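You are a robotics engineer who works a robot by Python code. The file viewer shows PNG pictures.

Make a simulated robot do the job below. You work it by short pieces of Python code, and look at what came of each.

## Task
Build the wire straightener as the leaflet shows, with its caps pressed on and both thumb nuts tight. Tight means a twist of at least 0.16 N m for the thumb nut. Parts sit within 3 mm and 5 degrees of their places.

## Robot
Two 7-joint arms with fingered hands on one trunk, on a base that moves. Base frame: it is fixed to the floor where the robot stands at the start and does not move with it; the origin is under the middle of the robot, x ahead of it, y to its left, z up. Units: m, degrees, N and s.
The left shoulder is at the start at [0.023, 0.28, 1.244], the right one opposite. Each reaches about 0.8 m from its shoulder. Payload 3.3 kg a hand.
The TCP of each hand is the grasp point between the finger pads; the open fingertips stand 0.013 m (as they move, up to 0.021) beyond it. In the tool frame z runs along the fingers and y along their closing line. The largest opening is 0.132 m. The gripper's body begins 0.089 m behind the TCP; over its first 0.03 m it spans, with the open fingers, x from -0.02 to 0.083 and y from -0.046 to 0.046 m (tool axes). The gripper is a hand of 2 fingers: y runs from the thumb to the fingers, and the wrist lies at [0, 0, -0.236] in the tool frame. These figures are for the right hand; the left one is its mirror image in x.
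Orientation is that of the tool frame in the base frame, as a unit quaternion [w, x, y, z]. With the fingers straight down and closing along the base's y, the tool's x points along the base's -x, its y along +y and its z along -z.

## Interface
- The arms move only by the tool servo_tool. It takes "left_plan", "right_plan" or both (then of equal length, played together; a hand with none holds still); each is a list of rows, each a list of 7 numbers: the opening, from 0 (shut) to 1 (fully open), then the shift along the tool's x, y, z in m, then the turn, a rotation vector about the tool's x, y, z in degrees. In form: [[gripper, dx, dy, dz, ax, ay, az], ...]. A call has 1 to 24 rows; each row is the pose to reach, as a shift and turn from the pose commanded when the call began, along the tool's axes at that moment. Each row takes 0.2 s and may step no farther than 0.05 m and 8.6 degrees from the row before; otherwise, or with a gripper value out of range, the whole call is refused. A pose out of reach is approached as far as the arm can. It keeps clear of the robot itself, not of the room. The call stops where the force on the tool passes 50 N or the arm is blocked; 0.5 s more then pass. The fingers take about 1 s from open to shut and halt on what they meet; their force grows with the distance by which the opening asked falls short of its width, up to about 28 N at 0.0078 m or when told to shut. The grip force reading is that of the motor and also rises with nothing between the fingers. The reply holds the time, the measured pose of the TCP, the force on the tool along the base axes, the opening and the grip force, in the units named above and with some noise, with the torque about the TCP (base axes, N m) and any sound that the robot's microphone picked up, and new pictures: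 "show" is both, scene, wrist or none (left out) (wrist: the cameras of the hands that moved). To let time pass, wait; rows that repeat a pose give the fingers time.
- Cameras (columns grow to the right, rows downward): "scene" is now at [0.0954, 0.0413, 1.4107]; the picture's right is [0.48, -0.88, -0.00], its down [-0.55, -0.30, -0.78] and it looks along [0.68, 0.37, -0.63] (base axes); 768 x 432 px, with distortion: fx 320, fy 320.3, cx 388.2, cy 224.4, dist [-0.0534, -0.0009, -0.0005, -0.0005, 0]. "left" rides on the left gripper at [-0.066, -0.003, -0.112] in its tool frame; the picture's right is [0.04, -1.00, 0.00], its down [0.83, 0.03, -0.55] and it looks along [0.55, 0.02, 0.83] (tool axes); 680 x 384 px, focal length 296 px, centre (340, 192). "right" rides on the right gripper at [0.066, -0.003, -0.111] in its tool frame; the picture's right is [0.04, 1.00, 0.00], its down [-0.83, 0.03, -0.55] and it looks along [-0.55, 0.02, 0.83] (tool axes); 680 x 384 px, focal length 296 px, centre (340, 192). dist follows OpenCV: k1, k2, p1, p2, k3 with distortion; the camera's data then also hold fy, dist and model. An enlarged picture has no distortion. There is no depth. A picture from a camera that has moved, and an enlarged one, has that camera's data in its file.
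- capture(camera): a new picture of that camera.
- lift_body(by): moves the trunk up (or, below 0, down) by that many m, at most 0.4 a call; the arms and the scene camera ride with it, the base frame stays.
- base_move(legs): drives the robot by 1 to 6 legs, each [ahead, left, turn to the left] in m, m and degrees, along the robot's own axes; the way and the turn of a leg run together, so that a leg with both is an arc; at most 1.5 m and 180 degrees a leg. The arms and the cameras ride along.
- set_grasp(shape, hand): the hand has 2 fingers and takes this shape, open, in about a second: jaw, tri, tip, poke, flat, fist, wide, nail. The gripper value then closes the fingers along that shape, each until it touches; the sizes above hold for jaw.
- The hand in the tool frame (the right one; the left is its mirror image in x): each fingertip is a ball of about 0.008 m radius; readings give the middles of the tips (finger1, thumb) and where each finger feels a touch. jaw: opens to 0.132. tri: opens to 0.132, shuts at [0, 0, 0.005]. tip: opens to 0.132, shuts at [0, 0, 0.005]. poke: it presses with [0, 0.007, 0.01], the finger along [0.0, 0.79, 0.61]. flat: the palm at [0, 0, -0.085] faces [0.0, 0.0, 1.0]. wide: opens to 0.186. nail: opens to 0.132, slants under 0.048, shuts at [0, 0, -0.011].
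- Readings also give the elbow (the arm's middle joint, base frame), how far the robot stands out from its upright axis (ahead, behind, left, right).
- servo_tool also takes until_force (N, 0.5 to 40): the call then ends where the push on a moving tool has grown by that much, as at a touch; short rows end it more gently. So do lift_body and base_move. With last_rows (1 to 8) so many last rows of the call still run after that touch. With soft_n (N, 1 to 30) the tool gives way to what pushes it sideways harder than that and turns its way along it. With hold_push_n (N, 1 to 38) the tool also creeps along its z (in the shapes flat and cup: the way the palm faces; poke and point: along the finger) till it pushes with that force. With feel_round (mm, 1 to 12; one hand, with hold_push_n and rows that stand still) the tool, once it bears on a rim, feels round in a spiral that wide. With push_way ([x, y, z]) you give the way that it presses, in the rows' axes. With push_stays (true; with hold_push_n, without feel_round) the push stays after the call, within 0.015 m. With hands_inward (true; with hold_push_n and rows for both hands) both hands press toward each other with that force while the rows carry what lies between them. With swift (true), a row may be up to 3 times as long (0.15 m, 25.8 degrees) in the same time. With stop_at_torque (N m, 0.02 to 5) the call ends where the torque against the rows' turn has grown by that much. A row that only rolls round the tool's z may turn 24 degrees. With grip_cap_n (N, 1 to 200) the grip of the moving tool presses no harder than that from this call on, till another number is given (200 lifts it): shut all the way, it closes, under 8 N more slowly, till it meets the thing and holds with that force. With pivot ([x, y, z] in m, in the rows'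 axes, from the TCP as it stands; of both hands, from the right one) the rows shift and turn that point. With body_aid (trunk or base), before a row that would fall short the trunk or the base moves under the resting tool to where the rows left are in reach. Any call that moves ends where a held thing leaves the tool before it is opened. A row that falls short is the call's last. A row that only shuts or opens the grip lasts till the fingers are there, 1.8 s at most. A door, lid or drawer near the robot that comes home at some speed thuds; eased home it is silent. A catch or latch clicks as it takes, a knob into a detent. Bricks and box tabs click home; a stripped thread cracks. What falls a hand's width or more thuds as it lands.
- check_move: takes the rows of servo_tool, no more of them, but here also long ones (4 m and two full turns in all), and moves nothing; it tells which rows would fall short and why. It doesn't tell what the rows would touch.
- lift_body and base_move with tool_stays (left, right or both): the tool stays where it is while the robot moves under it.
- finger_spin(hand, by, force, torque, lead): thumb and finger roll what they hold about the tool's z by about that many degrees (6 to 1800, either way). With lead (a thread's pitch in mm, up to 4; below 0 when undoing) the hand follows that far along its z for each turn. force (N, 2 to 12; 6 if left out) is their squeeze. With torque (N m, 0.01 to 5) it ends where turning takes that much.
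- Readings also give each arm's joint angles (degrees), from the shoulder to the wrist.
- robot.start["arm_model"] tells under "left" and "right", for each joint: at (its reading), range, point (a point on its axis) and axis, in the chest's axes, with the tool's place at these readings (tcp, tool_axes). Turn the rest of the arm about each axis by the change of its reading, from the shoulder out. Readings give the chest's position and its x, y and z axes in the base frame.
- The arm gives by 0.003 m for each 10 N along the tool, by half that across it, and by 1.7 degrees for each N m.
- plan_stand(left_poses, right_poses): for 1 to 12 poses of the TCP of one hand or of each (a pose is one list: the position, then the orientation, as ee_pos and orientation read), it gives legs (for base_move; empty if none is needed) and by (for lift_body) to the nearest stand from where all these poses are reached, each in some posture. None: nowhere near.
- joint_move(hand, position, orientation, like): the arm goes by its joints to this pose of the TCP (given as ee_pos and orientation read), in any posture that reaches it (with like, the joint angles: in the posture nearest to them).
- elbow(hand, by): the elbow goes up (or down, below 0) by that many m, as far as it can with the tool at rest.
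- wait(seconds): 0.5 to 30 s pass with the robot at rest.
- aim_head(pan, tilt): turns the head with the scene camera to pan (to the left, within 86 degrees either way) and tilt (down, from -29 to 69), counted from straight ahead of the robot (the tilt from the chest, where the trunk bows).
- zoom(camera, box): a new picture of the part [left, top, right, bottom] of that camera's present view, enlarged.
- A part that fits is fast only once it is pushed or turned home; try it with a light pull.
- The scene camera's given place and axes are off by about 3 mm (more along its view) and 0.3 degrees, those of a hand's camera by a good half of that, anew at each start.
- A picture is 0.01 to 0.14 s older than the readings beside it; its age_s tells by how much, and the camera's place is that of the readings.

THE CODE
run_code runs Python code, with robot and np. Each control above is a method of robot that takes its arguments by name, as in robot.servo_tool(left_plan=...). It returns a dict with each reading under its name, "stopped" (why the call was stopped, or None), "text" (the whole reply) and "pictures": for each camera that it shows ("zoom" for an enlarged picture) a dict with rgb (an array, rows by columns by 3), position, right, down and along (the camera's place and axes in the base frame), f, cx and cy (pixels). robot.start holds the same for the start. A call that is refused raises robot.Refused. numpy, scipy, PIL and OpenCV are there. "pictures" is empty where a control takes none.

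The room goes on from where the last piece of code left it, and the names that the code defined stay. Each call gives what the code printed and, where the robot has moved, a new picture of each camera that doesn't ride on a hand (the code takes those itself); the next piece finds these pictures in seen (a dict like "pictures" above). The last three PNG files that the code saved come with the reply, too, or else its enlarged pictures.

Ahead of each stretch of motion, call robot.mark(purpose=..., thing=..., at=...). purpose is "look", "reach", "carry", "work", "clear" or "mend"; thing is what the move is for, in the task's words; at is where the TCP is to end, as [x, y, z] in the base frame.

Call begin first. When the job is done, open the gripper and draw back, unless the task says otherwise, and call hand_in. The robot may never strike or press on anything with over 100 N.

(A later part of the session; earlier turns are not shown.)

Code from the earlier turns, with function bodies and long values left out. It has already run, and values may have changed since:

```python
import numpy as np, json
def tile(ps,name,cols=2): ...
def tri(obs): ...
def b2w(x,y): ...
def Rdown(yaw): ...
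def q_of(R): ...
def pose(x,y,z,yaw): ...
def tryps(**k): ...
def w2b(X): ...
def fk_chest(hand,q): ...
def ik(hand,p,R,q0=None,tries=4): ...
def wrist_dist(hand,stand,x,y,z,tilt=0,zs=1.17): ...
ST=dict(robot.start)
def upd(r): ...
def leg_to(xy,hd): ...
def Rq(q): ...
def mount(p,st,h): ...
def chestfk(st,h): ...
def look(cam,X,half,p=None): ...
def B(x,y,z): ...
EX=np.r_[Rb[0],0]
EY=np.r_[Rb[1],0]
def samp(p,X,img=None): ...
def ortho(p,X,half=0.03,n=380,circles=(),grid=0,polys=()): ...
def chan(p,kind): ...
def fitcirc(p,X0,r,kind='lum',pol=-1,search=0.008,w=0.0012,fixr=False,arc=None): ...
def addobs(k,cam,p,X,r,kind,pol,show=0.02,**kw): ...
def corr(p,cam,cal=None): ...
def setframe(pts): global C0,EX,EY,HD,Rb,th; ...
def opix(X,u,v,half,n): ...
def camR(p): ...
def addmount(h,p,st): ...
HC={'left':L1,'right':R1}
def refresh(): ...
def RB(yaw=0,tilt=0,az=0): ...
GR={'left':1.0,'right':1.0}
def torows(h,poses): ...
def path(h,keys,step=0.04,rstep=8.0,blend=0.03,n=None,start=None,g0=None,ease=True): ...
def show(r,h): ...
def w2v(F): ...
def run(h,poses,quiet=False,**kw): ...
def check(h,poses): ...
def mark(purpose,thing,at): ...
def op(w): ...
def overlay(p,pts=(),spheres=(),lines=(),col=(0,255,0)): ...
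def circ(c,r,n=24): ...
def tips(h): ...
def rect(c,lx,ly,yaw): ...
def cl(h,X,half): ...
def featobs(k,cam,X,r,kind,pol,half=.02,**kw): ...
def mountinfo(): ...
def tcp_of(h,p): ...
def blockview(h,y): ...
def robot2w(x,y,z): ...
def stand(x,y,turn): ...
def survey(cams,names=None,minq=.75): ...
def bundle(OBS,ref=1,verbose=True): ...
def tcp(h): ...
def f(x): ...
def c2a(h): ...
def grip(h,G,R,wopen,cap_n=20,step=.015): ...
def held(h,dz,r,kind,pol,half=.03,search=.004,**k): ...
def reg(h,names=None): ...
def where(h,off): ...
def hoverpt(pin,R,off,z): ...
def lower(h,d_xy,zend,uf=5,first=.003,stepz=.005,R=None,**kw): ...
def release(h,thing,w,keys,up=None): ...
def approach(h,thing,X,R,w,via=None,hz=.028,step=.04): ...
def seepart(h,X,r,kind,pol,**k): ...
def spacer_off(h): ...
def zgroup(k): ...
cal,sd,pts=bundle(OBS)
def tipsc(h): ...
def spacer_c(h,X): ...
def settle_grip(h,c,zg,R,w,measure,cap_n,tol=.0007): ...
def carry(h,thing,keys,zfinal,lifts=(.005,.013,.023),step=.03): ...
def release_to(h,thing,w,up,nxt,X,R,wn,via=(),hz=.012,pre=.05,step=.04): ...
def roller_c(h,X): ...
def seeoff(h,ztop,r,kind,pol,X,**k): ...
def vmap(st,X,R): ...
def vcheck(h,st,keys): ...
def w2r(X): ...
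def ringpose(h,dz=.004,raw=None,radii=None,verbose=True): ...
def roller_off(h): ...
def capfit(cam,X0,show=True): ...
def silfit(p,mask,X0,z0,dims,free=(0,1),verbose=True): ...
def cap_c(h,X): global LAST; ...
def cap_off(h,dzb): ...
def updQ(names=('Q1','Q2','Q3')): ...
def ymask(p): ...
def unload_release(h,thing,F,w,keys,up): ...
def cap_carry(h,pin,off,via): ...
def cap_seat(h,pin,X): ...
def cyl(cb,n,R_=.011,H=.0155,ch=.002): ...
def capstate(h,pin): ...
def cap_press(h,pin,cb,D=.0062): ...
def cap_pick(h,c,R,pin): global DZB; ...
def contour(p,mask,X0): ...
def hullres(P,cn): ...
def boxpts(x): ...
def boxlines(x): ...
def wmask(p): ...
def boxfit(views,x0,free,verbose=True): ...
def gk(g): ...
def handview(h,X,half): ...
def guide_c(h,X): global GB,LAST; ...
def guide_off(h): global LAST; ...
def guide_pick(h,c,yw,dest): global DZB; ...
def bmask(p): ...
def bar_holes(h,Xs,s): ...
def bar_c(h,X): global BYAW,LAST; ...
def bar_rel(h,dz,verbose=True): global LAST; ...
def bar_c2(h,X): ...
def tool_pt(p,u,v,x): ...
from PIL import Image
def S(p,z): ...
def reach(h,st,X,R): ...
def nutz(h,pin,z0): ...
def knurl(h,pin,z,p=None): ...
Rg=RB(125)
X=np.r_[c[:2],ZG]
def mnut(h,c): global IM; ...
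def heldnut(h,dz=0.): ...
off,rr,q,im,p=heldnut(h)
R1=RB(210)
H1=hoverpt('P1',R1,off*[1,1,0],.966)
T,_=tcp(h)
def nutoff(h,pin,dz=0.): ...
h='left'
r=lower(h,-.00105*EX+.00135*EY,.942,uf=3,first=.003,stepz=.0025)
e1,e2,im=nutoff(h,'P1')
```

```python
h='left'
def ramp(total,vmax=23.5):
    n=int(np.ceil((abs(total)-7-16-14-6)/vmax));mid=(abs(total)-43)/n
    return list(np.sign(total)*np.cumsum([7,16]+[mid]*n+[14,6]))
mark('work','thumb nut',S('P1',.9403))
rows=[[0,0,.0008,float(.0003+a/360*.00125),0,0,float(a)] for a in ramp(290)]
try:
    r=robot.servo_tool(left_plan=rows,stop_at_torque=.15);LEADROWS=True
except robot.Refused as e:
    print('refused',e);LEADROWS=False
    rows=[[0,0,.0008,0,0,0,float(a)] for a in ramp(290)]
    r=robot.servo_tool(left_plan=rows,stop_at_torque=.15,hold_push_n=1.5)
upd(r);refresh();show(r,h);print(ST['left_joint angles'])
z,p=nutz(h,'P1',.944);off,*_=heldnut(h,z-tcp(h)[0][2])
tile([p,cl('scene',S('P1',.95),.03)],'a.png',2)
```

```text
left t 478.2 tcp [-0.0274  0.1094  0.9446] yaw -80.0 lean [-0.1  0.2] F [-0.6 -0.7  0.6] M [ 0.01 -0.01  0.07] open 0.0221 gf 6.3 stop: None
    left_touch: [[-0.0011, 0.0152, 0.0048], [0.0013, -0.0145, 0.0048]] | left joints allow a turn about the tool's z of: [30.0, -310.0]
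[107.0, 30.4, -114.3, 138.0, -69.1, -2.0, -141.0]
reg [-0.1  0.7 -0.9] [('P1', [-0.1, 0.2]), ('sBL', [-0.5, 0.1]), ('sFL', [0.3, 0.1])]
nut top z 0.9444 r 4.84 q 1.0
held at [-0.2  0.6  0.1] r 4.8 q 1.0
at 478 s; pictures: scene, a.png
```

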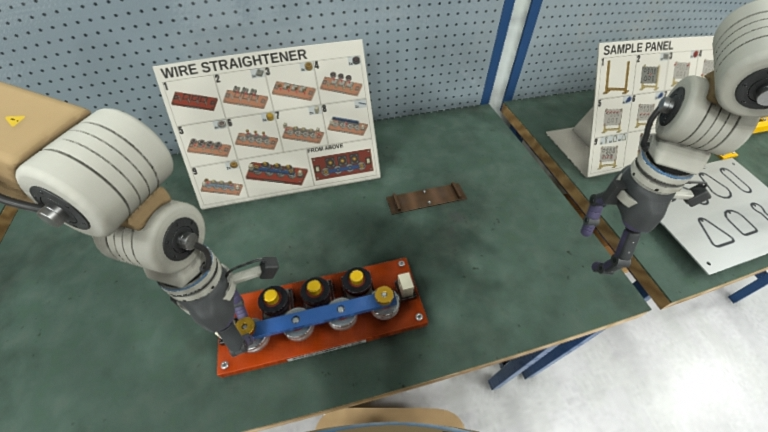

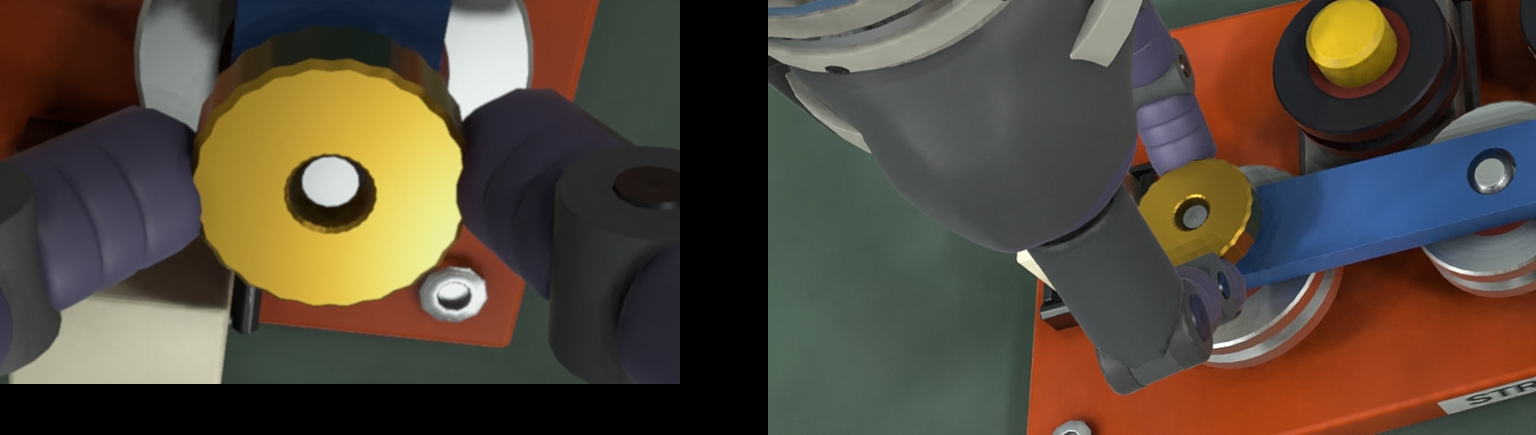

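```python
h='left'
import io,contextlib
def quiet(f,*a,**k):
    with contextlib.redirect_stdout(io.StringIO()): return f(*a,**k)
def rewind(h,pin,ztop,ang,cap_n):
    T,R=tcp_of(h,HC[h]);g=quiet(reg,h);d=R.inv().apply(S(pin,ztop+.0007)-(T-g));d=[float(x) for x in d]
    rows=[[op(.038),0,0,0,0,0,0]]+[[op(.038)]+d+[0,0,float(a)] for a in ramp(-ang)]+[[0]+d+[0,0,-float(ang)]]
    r=upd(robot.servo_tool(left_plan=rows,grip_cap_n=cap_n));GR[h]=0;refresh();print('trim',(np.array(d)*1e3).round(1));show(r,h);return r
def stroke(h,ang,tq):
    rows=[[0,0,0,float(a/360*.00125),0,0,float(a)] for a in ramp(ang)]
    r=upd(robot.servo_tool(left_plan=rows,stop_at_torque=tq));refresh();show(r,h);return r
TOT=290
for k in range(3):
    r=rewind(h,'P1',z,292,10)
    if r['stopped']:break
    r=stroke(h,292,.17);TOT+=292
    z,p=quiet(nutz,h,'P1',z-.001);print('== turned',TOT,'nut top',round(z,4),'j7',ST['left_joint angles'][6])
    if r['stopped']:break
tile([p,cl('scene',S('P1',.95),.03)],'a.png',2)
```

```text
trim [-0.3  0.6 -0.8]
left t 483.3 tcp [-0.0258  0.1095  0.9451] yaw -147.7 lean [-0.4 -0. ] F [ 0.6  0.  -0.2] M [-0.01  0.01  0.03] open 0.0251 gf 9.7 stop: None
    left_touch: [[-0.0011, 0.0148, 0.0056], [-0.0009, -0.0154, 0.0056]] | left joints allow a turn about the tool's z of: [320.0, -20.0]
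left t 487.1 tcp [-0.0262  0.1095  0.9436] yaw -79.6 lean [-0.3  0. ] F [-1.1  1.4 -0.8] M [ 0.01 -0.03 -0.04] open 0.0245 gf 10.3 stop: None
    left_touch: [[-0.0004, 0.0155, 0.0054], [-0.001, -0.0147, 0.0048]] | left joints allow a turn about the tool's z of: [30.0, -310.0]
== turned 582 nut top 0.9431 j7 -141.3
trim [-0.9 -0.1 -0.5]
left t 492.6 tcp [-0.0262  0.1096  0.9436] yaw -148.0 lean [-0.3 -0. ] F [-0.8  1.1  0.9] M [ 0.    0.   -0.01] open 0.0244 gf 9.3 stop: None
    left_touch: [[0.0015, 0.0148, 0.0052], [-0.001, -0.015, 0.0053]] | left joints allow a turn about the tool's z of: [320.0, -20.0]
left t 496.0 tcp [-0.0268  0.1089  0.9429] yaw -80.0 lean [-0.4  0.2] F [-1.3  0.1 -0.4] M [-0.04  0.02  0.03] open 0.0245 gf 9.8 stop: None
    left_touch: [[0.0007, 0.0153, 0.0047], [-0.0002, -0.0145, 0.0056]] | left joints allow a turn about the tool's z of: [30.0, -310.0]
== turned 874 nut top 0.9424 j7 -141.6
trim [ 0.1  0.1 -0.4]
left t 501.2 tcp [-0.0272  0.1097  0.9425] yaw -147.7 lean [-0.5  0.1] F [-1.   1.8  0.2] M [ 0.01 -0.01  0.02] open 0.025 gf 10.1 stop: None
    left_touch: [[0.0001, 0.0154, 0.0048], [0.0002, -0.0144, 0.0048]] | left joints allow a turn about the tool's z of: [320.0, -20.0]
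left t 504.7 tcp [-0.0268  0.1088  0.9425] yaw -79.9 lean [-0.   0.2] F [-1.8 -1.6  0.6] M [-0.01  0.03  0.04] open 0.0249 gf 10.0 stop: None
    left_touch: [[-0.0002, 0.0149, 0.0052], [0.0003, -0.0144, 0.0044]] | left joints allow a turn about the tool's z of: [30.0, -310.0]
== turned 1166 nut top 0.9411 j7 -141.1
at 505 s; pictures: scene, a.png
```

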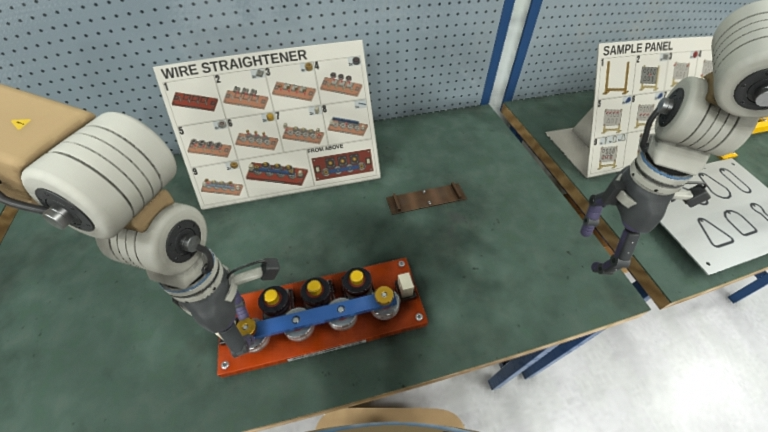

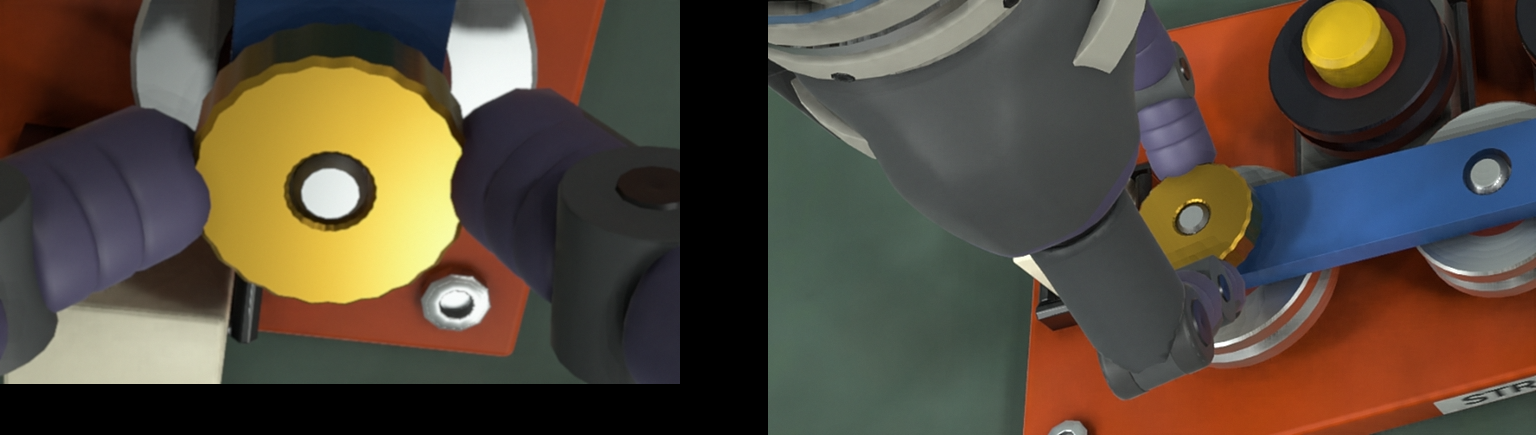

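```python
h='left'
def mz(h,n=12):
    v=[]
    for i in range(n):
        r=robot.capture(camera=h)
        if h+'_ft_torque' not in r: return None
        v.append(r[h+'_ft_torque'][2])
    print('Mz',v,'mean %.3f'%np.mean(v),'clock',r.get('clock'));return np.mean(v)
r=rewind(h,'P1',z-.0004,300,15)
if not r['stopped']:
    print(mz(h,6))
    angs=list(np.cumsum([7,16]+[23.5]*7+[18,12]+[8]*13))
    rows=[[0,0,0,float(min(a,260)/360*.00125),0,0,float(a)] for a in angs]
    t=robot.check_move(left_plan=rows)['text'].split('\n')[0];print(angs[-1],t)
    if 'every row' in t:
        r=upd(robot.servo_tool(left_plan=rows,stop_at_torque=.23));refresh();show(r,h);print(mz(h),ST['left_joint angles'])
z,p=nutz(h,'P1',.9403)
tile([p,cl('scene',S('P1',.95),.03)],'a.png',2)
```

```text
trim [0.3 0.5 0.6]
left t 510.1 tcp [-0.0254  0.1087  0.9413] yaw -139.7 lean [-0.4  0. ] F [-0.3  0.3  0.5] M [0.01 0.01 0.01] open 0.025 gf 15.5 stop: None
    left_touch: [[0.0009, 0.0155, 0.0044], [0.0004, -0.0149, 0.0042]] | left joints allow a turn about the tool's z of: [330.0, -10.0]
None
321.5 every row is in reach
left t 515.7 tcp [-0.0258  0.1127  0.9404] yaw -101.3 lean [-0.5  0.3] F [0.  4.5 1.3] M [ 0.01 -0.05  0.16] open 0.0251 gf 15.3 stop: None
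    left_touch: [[-0.0023, 0.0148, 0.005], [-0.0007, -0.0144, 0.0046]] | left joints allow a turn about the tool's z of: [0.0, -330.0]
None [106.1, 30.6, -115.5, 137.0, -68.5, -2.9, -163.7]
reg [-1.1  1.3  0.1] [('P1', [-1.1, 1.4])]
nut top z 0.9405 r 4.83 q 0.99
at 516 s; pictures: scene, a.png
```

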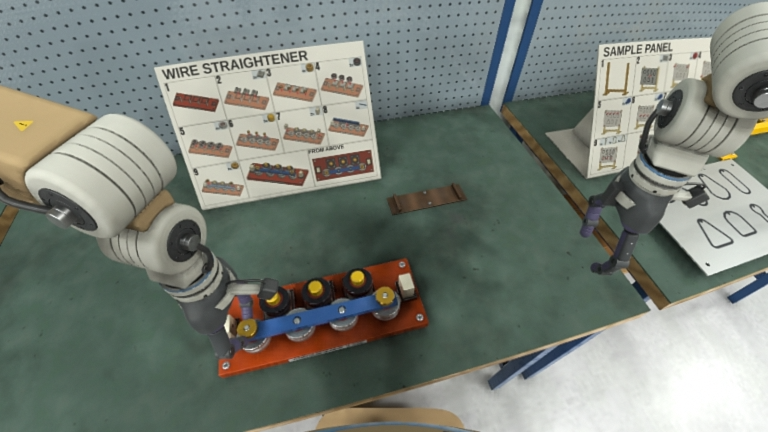

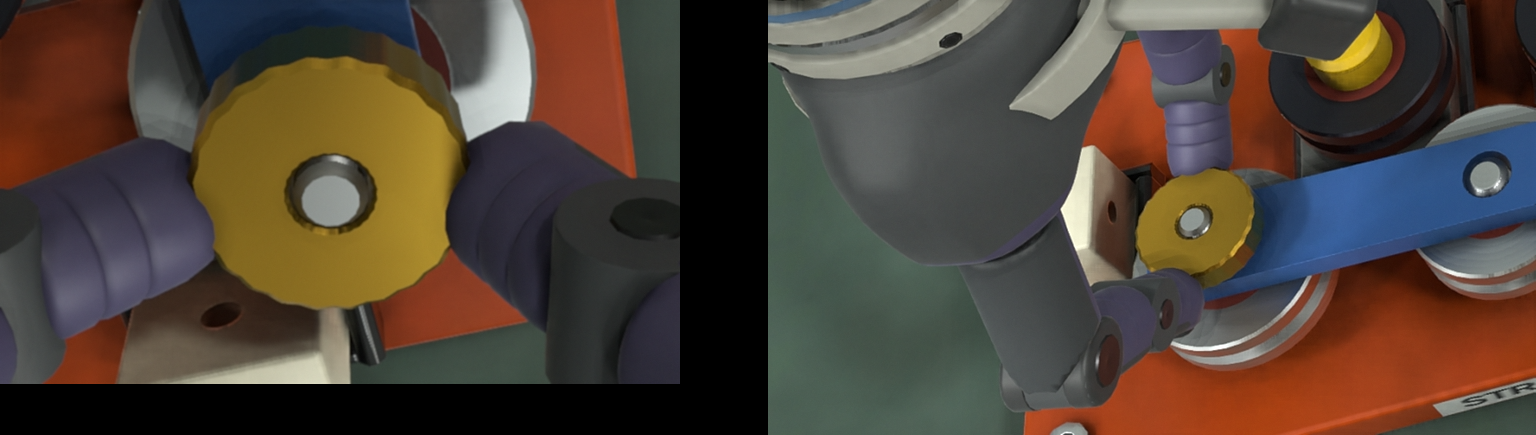

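```python
h='left'
r=rewind(h,'P1',.9403,90,15)
if not r['stopped']:
    ph0=quiet(knurl,h,'P1',.9403);y0=ST['left_joint angles'][6]
    rows=[[0,0,0,0,0,0,3.0*k] for k in range(1,25)]
    r=upd(robot.servo_tool(left_plan=rows,stop_at_torque=.23));refresh();show(r,h);print(y0,ST['left_joint angles'])
    ph1=quiet(knurl,h,'P1',.9403);print(ph0,ph1)
z,p=nutz(h,'P1',.9403)
tile([p,cl('scene',S('P1',.95),.03)],'a.png',2)
```

```text
trim [-3.7 -0.3 -1.1]
left t 521.0 tcp [-0.0266  0.1052  0.9417] yaw -11.3 lean [-0.1  0.1] F [-1.4 -1.1 -0.9] M [ 0.01  0.04 -0.08] open 0.0268 gf 15.2 stop: None
    left_touch: [[0.0014, 0.0185, 0.0052], [-0.0008, -0.0126, 0.0035]] | left joints allow a turn about the tool's z of: [90.0, -240.0]
left t 525.8 tcp [-0.0233  0.1015  0.9421] yaw -46.6 lean [-0.  -0.2] F [ 3.4 -4.6 -0.6] M [ 0.01 -0.06  0.03] open 0.0233 gf 15.4 stop: stopped in row 13 (left hand): the torque grew by the amount asked; the commanded pose is now the measured one
    left_touch: [[0.003, 0.0166, 0.005], [0.0027, -0.0102, 0.0042]] | left joints allow a turn about the tool's z of: [60.0, -280.0] | stopped in row 13 (left hand): the torque grew by the amount asked; the commanded pose is now the measured one
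-72.4 [106.5, 29.5, -114.3, 136.6, -68.6, -2.4, -108.1]
18.67504388431071 10.289560572014176
reg [-0.5  1.  -0.2] [('P1', [-0.5, 0.7]), ('P2', [-0.5, 1.3]), ('sBL', [-0.5, 1.0])]
nut top z 0.9401 r 4.82 q 1.0
at 526 s; pictures: scene, a.png
```

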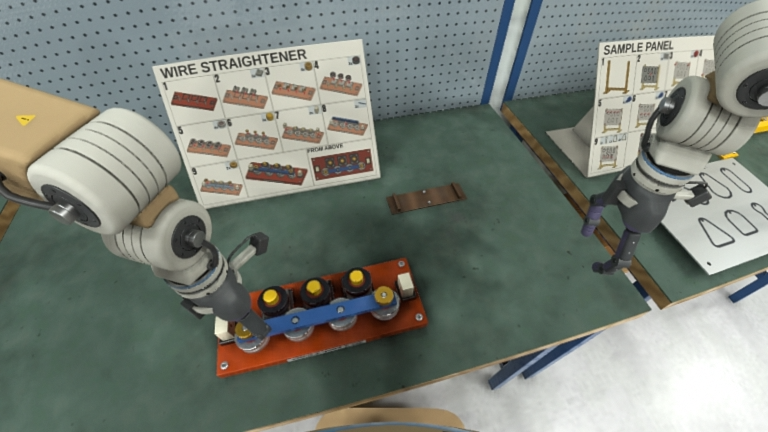

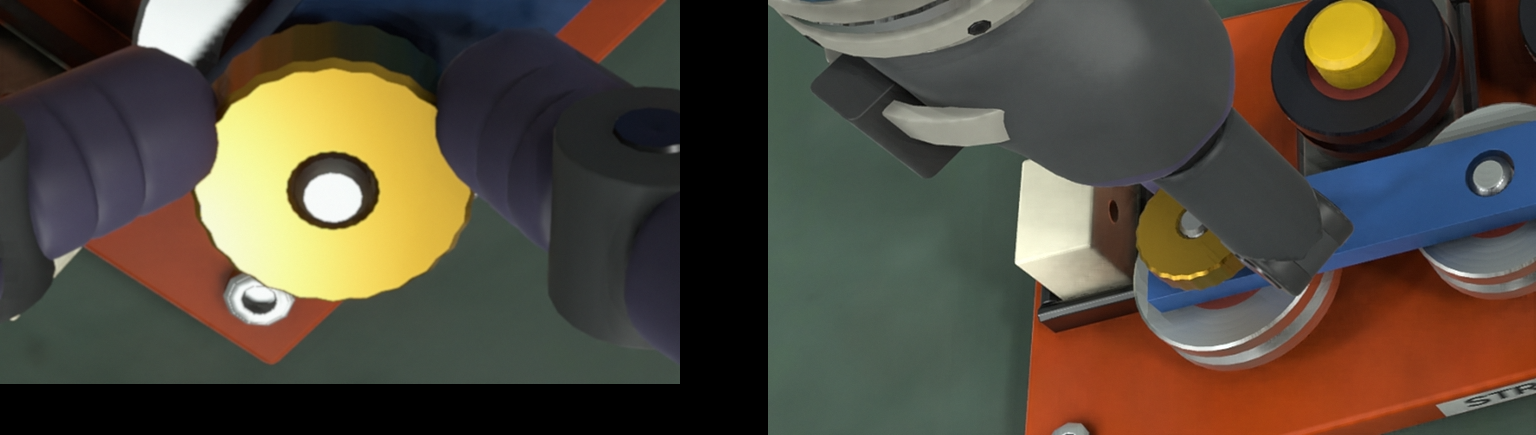

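```python
h='left'
T,R=tcp_of(h,HC[h]);g=reg(h);d=R.inv().apply(S('P1',.9412)-(T-g));d=[float(x) for x in d];print((np.array(d)*1e3).round(1))
mark('mend','thumb nut',S('P1',.9412))
rows=[[op(.046),0,0,0,0,0,0]]+[[op(.044)]+[x*f for x in d]+[0,0,float(a)] for f,a in((.4,-7),(.8,-15),(1,-23),(1,-42),(1,-56),(1,-62))]
r=upd(robot.servo_tool(left_plan=rows));GR[h]=op(.044);refresh();show(r,h)
z,p=nutz(h,'P1',.9403);off,*_=heldnut(h,z-tcp(h)[0][2]);knurl(h,'P1',.9403);print(r['left_fingertips'])
tile([p,cl('scene',S('P1',.95),.03)],'a.png',2)
```

```text
reg [-0.5  1.  -0.2] [('P1', [-0.5, 0.7]), ('P2', [-0.5, 1.3]), ('sBL', [-0.5, 1.0])]
[7.9 2.8 1. ]
left t 528.7 tcp [-0.0287  0.1101  0.9401] yaw 15.6 lean [-0.2 -0.2] F [-0.   0.4  0.7] M [ 0.03 -0.03 -0.01] open 0.0456 gf 0.0 stop: None
    left joints allow a turn about the tool's z of: [120.0, -220.0]
reg [-0.9  0.2  0.4] [('P1', [-1.1, 0.1]), ('P3', [-1.4, -0.4]), ('sFL', [-0.9, 0.3])]
nut top z 0.9402 r 4.84 q 0.97
held at [-1.4 -2.5 -0.1] r 4.8 q 0.97
reg [-0.9  0.2  0.4] [('P1', [-1.1, 0.1]), ('P3', [-1.4, -0.4]), ('sFL', [-0.9, 0.3])]
teeth 24 phase 9.4 of 15.0 amp 0.051
[[0.0006, 0.0307, 0.0047], [-0.0004, -0.0314, 0.0051]]
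at 529 s; pictures: scene, a.png
```

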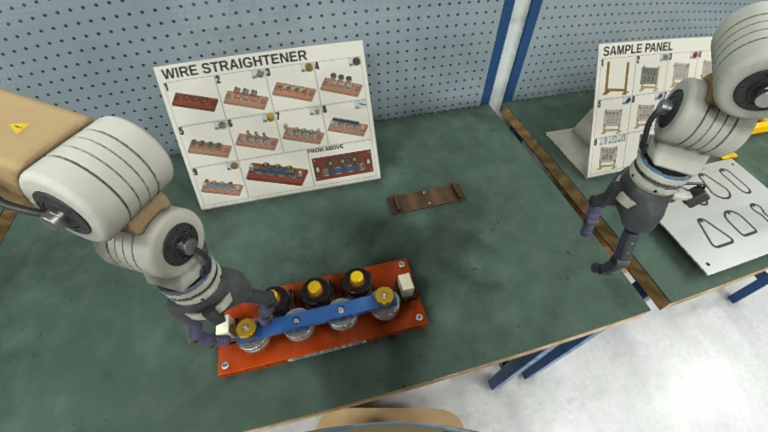

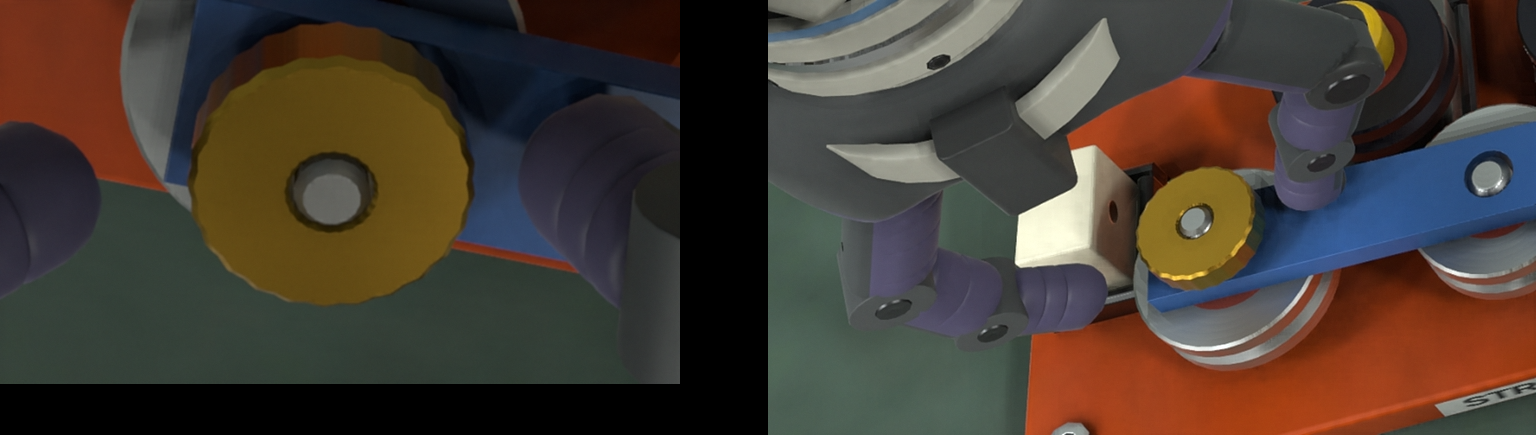

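```python
h='left'
d=[-.0015,-.0026,-.0008]
r=upd(robot.servo_tool(left_plan=[[op(.038)]+d+[0,0,0],[op(.036)]+d+[0,0,0],[0]+d+[0,0,0]],grip_cap_n=15));GR[h]=0;refresh();show(r,h)
z,p=nutz(h,'P1',.9403);off,*_=heldnut(h,z-tcp(h)[0][2]);quiet(knurl,h,'P1',.9403);print(r['left_fingertips'])
tile([p,cl('scene',S('P1',.95),.03)],'a.png',2)
```

```text
left t 530.2 tcp [-0.0263  0.1097  0.9416] yaw 15.4 lean [-0.3 -0.4] F [-0.4  0.1  0. ] M [-0.    0.03 -0.01] open 0.0265 gf 14.9 stop: None
    left_mean force: [-0.01, -0.26, 0.15] | left_touch: [[0.0007, 0.0138, 0.0049], [-0.0013, -0.0145, 0.0035]] | right_mean force: [-0.24, -0.01, -0.3] | left joints allow a turn about the tool's z of: [120.0, -220.0]
reg [-0.1  0.6  0.3] [('P1', [-0.4, 0.7]), ('P3', [-0.9, 0.3]), ('Q1', [2.8, 1.4]), ('sFL', [-0.4, 0.4])]
nut top z 0.9405 r 4.83 q 0.97
held at [ 0.7 -0.6  1.1] r 4.8 q 0.97
[[0.0002, 0.0201, 0.0042], [0.0001, -0.0203, 0.0042]]
at 530 s; pictures: scene, a.png
```

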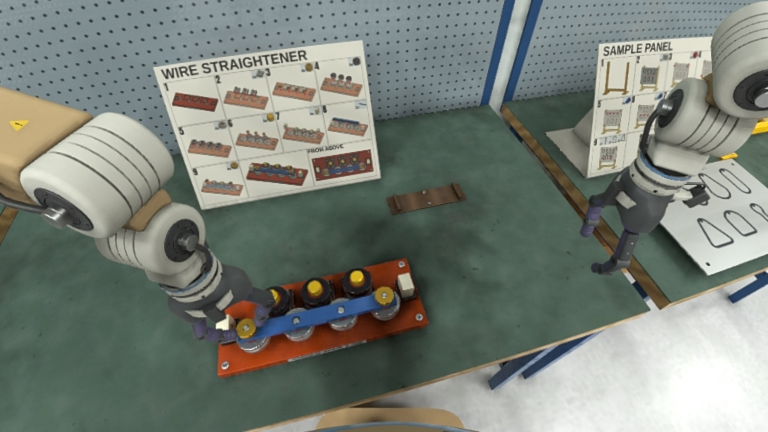

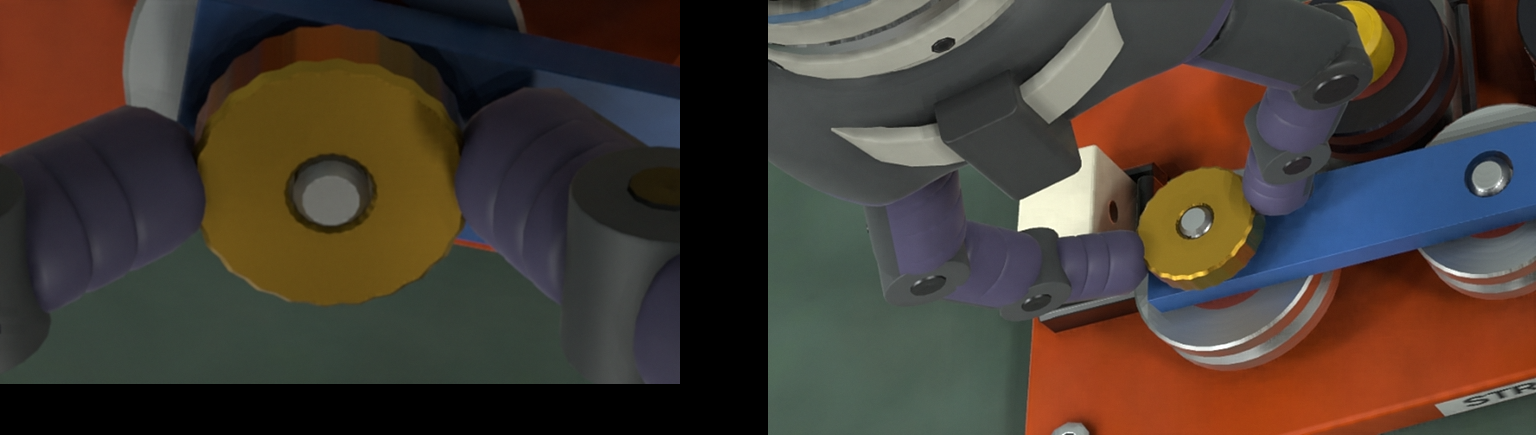

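```python
h='left'
mark('work','thumb nut',S('P1',.9412))
ph0=knurl(h,'P1',.9403)
rows=[[0,0,0,0,0,0,3.0*k] for k in range(1,11)]
r=upd(robot.servo_tool(left_plan=rows,stop_at_torque=.28));refresh();show(r,h)
ph1=knurl(h,'P1',.9403)
z,p=nutz(h,'P1',.9403);off,*_=heldnut(h,z-tcp(h)[0][2])
tile([p,cl('scene',S('P1',.95),.03)],'a.png',2)
```

```text
reg [-0.5  0.5 -0. ] [('P1', [-0.4, 0.7]), ('P3', [-0.9, 0.3]), ('sFL', [-0.4, 0.4])]
teeth 24 phase 10.1 of 15.0 amp 0.045
left t 533.8 tcp [-0.025   0.1091  0.9426] yaw -14.6 lean [ 0.2 -0.3] F [ 3.6 -2.4 -0.1] M [ 0.01 -0.02  0.05] open 0.0237 gf 14.5 stop: None
    left_touch: [[0.0003, 0.0149, 0.0057], [-0.0008, -0.0151, 0.0051]] | left joints allow a turn about the tool's z of: [90.0, -250.0]
reg [-1.6  1.1  0.8] [('P1', [-2.0, 1.3])]
teeth 24 phase 10.0 of 15.0 amp 0.041
reg [-1.6  1.1  0.8] [('P1', [-2.0, 1.3])]
nut top z 0.9404 r 4.86 q 1.0
held at [2.4 0.1 2.2] r 4.8 q 1.0
at 534 s; pictures: scene, a.png
```

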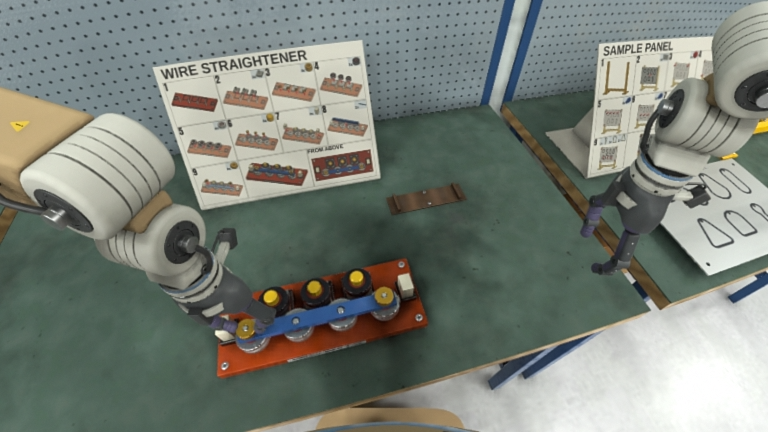

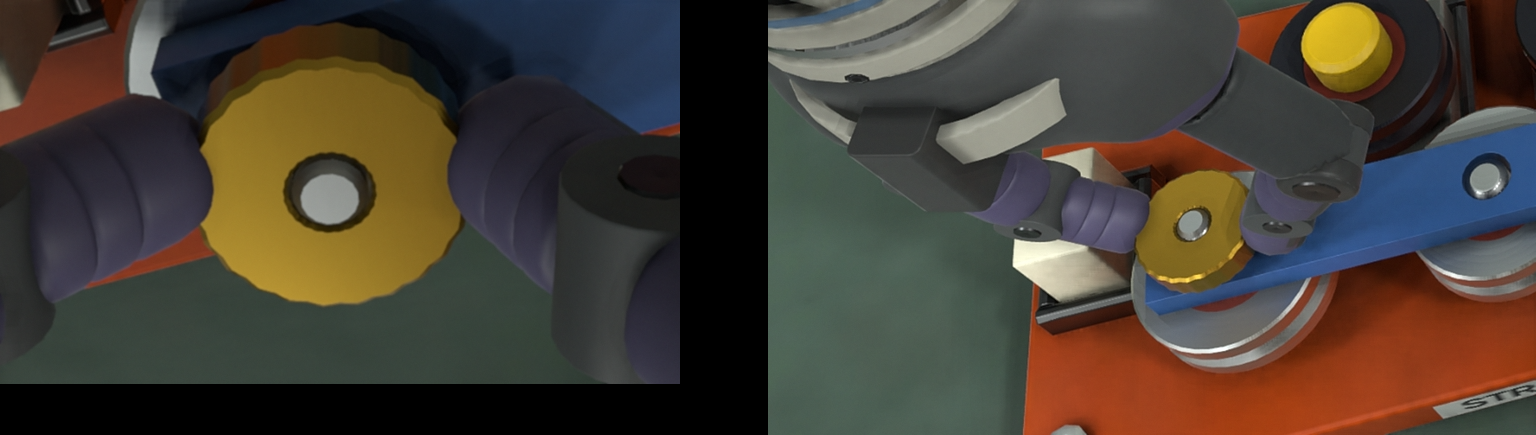

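```python
h='left'
mark('mend','thumb nut',S('P1',.9405))
d=[.0003,-.0008,.0008]
rows=[[op(.040),0,0,0,0,0,0]]+[[op(.038)]+d+[0,0,float(a)] for a in(-7,-24,-41,-48)]
r=upd(robot.servo_tool(left_plan=rows));GR[h]=op(.038);refresh();show(r,h)
z,p=nutz(h,'P1',.9403);off,*_=heldnut(h,z-tcp(h)[0][2]);knurl(h,'P1',.9403);print(r['left_fingertips'])
tile([p,cl('scene',S('P1',.95),.03)],'a.png',2)
```

```text
left t 536.7 tcp [-0.0257  0.1081  0.9417] yaw 33.4 lean [-0.2 -0.1] F [ 0.5 -0.5 -1. ] M [ 0.02  0.04 -0.03] open 0.0378 gf 0.1 stop: None
    left joints allow a turn about the tool's z of: [140.0, -200.0]
reg [-0.4 -0.6 -0.3] [('P1', [-0.3, -0.6]), ('sFL', [-0.1, -0.6])]
nut top z 0.9404 r 4.85 q 1.0
held at [0.3 0.2 1.3] r 4.8 q 1.0
reg [-0.4 -0.6 -0.3] [('P1', [-0.3, -0.6]), ('sFL', [-0.1, -0.6])]
teeth 24 phase 9.6 of 15.0 amp 0.056
[[0.0004, 0.0268, 0.0045], [-0.0007, -0.0277, 0.0056]]
at 537 s; pictures: scene, a.png
```

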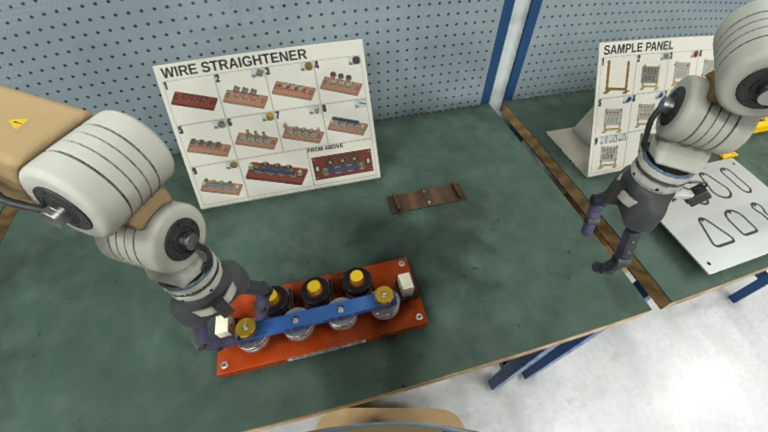

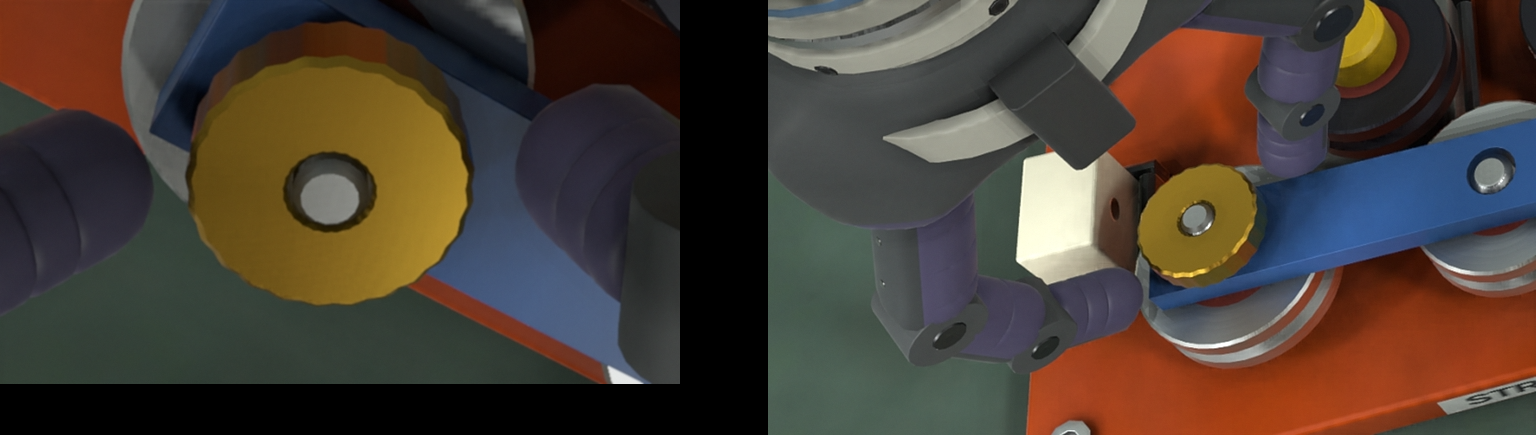

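```python
h='left'
mark('work','thumb nut',S('P1',.9407))
d=[.0002,.0001,.0009]
r=upd(robot.servo_tool(left_plan=[[op(.034)]+d+[0,0,0],[0]+d+[0,0,0]],grip_cap_n=25));GR[h]=0;refresh();show(r,h)
off,*_=heldnut(h,.9403-tcp(h)[0][2])
if abs(off[0])<.0013 and not r['stopped']:
    rows=[[0,0,0,0,0,0,2.5*k] for k in range(1,5)]
    r=upd(robot.servo_tool(left_plan=rows,stop_at_torque=.32));refresh();show(r,h)
    off,*_=heldnut(h,.9403-tcp(h)[0][2]);knurl(h,'P1',.9403);print(r['left_fingertips'])
z,p=nutz(h,'P1',.9403)
tile([p,cl('scene',S('P1',.95),.03)],'a.png',2)
```

```text
left t 537.9 tcp [-0.0264  0.1083  0.9403] yaw 33.4 lean [-0.2 -0.1] F [-0.1 -0.1 -0.4] M [-0.01 -0.01  0.09] open 0.0276 gf 25.4 stop: None
    left_touch: [[-0.0022, 0.0156, 0.0047], [0.0014, -0.0156, 0.0035]] | left joints allow a turn about the tool's z of: [140.0, -200.0]
held at [-0.1 -0.1  0. ] r 4.8 q 1.0
left t 539.3 tcp [-0.0292  0.1072  0.9398] yaw 23.4 lean [-0.6  0. ] F [-7.6 -2.2 -0.4] M [0.01 0.04 0.12] open 0.0277 gf 24.8 stop: None
    left_touch: [[-0.0009, 0.0153, 0.0038], [-0.0006, -0.0135, 0.003]] | left joints allow a turn about the tool's z of: [130.0, -210.0]
held at [-2.4  0.2 -0.5] r 4.8 q 0.98
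reg [-0.7 -0.1  0.3] [('P1', [-0.8, -0.1]), ('P3', [-1.1, -0.6]), ('sFL', [-0.8, 0.0])]
teeth 24 phase 9.7 of 15.0 amp 0.062
[[0.0005, 0.0184, 0.0035], [0.0004, -0.0187, 0.0032]]
reg [-0.7 -0.1  0.3] [('P1', [-0.8, -0.1]), ('P3', [-1.1, -0.6]), ('sFL', [-0.8, 0.0])]
nut top z 0.9402 r 4.85 q 0.99
at 539 s; pictures: scene, a.png
```

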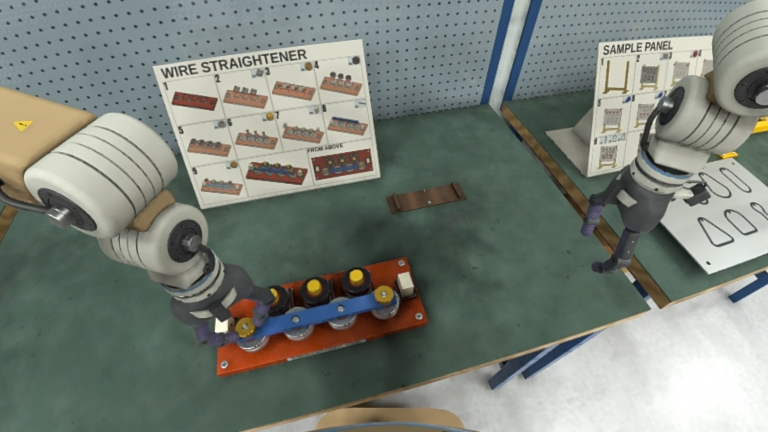

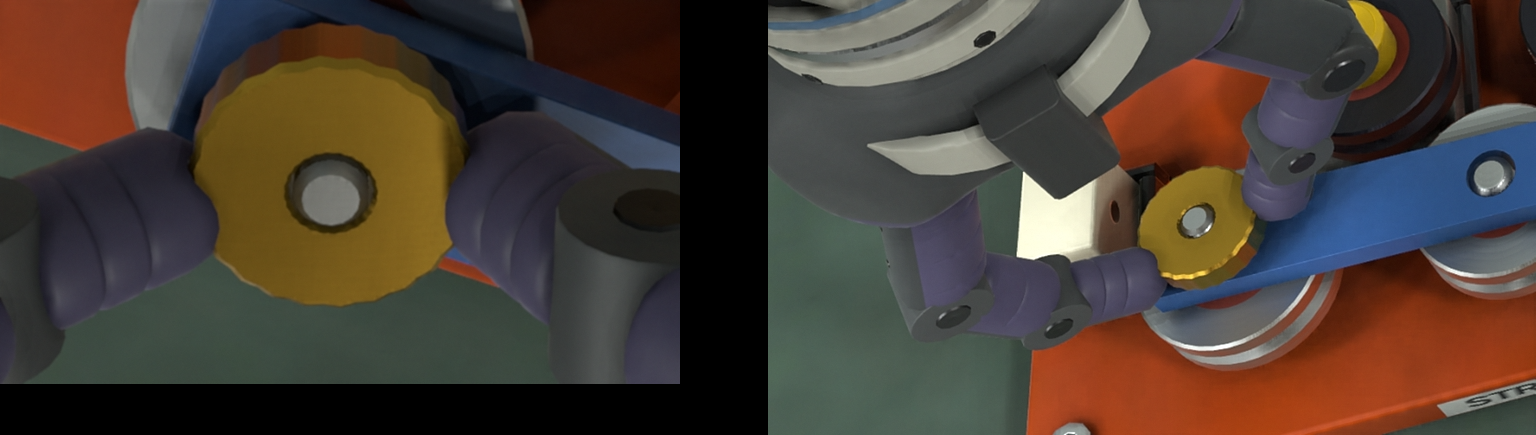

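```python
h='left'
def torque_rest(h,pin,r,n=3):
    Ms=[np.array(r[h+'_ft_torque'])];Fs=[np.array(r[h+'_wrist_force'])]
    for i in range(n):
        r=upd(robot.wait(seconds=.5));Ms.append(np.array(r[h+'_ft_torque']));Fs.append(np.array(r[h+'_wrist_force']))
    refresh();T,R=tcp(h);off=quiet(heldnut,h,.9403-T[2])[0];F=np.mean(Fs,0)
    m=np.mean(Ms,0)[2]+np.cross(-R.apply(off),F)[2]
    print('Mz',[x[2] for x in Ms],'about the nut %.3f'%m,'F tool',R.inv().apply(F).round(1),'off',(off*1e3).round(1));return m
rows=[[0,0,0,0,0,0,2.0*k] for k in range(1,3)]
r=upd(robot.servo_tool(left_plan=rows));refresh();show(r,h)
m=torque_rest(h,'P1',r,2);knurl(h,'P1',.9403)
z,p=nutz(h,'P1',.9403)
tile([p,cl('scene',S('P1',.95),.03)],'a.png',2)
```

```text
left t 539.9 tcp [-0.0287  0.1073  0.9399] yaw 19.6 lean [-0.4 -0.1] F [-9.2 -3.1 -0.1] M [0.01 0.04 0.23] open 0.0277 gf 24.7 stop: None
    left_touch: [[-0.0015, 0.0149, 0.0039], [-0.0015, -0.0145, 0.0033]] | left joints allow a turn about the tool's z of: [120.0, -210.0]
Mz [np.float64(0.23), np.float64(0.22), np.float64(0.22)] about the nut 0.221 F tool [8.9 0.5 0.4] off [-3.2  0.1 -0.7]
reg [1.6 0.2 0.4] [('P1', [1.5, 0.1]), ('P3', [1.4, -0.4]), ('sFL', [1.5, 0.3])]
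teeth 24 phase 9.5 of 15.0 amp 0.034
reg [1.6 0.2 0.4] [('P1', [1.5, 0.1]), ('P3', [1.4, -0.4]), ('sFL', [1.5, 0.3])]
nut top z 0.9402 r 4.85 q 1.0
at 541 s; pictures: scene, a.png
```

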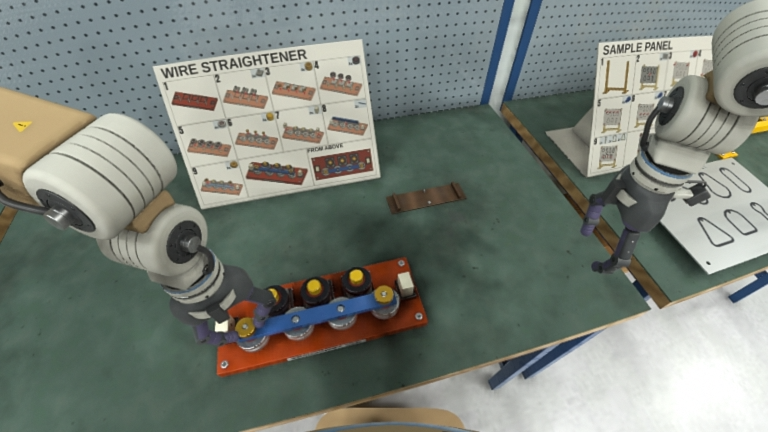

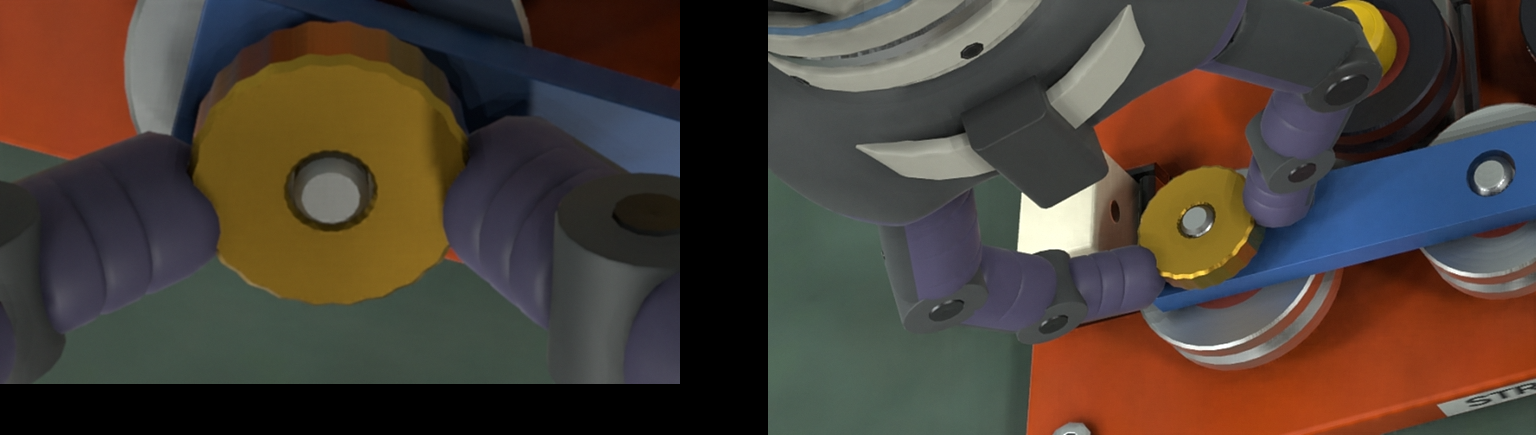

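```python
h='left'
T,R=tcp(h);K=B(.04,.27,1.02)
ps=[(T,R,op(.046)),(T+[0,0,.012],R,op(.046))]
ps+=path(h,[(np.r_[T[:2],.98],RB(26),op(.05)),(K,RB(75),op(.09))],start=ps[-1][:2],g0=op(.046),step=.04,blend=.02)
t=robot.check_move(left_plan=torows(h,ps))['text'].split('\n')[0];print(len(ps),t)
if 'every row' in t:
    mark('clear','thumb nut',K);r=run(h,ps,grip_cap_n=200)
z=look('scene',B(0,0,.91),.13,None);Image.fromarray(z['rgb']).resize((1536,870),Image.LANCZOS).save('a.png')
tile([cl('left',B(0,.08,.91),.07),cl('right',B(0,-.08,.91),.07),cl('left',S('P1',.925),.03),cl('right',S('P4',.925),.03)],'b.png',2)
```

```text
10 every row is in reach
left t 545.6 tcp [0.0431 0.2713 1.0206] yaw 74.5 lean [0.3 0.1] F [ 0.3 -0.7 -0.2] M [-0.04  0.01  0.  ] open 0.0872 gf 0.0 stop: None
    left joints allow a turn about the tool's z of: [140.0, -200.0]
at 546 s; pictures: scene, a.png, b.png
```

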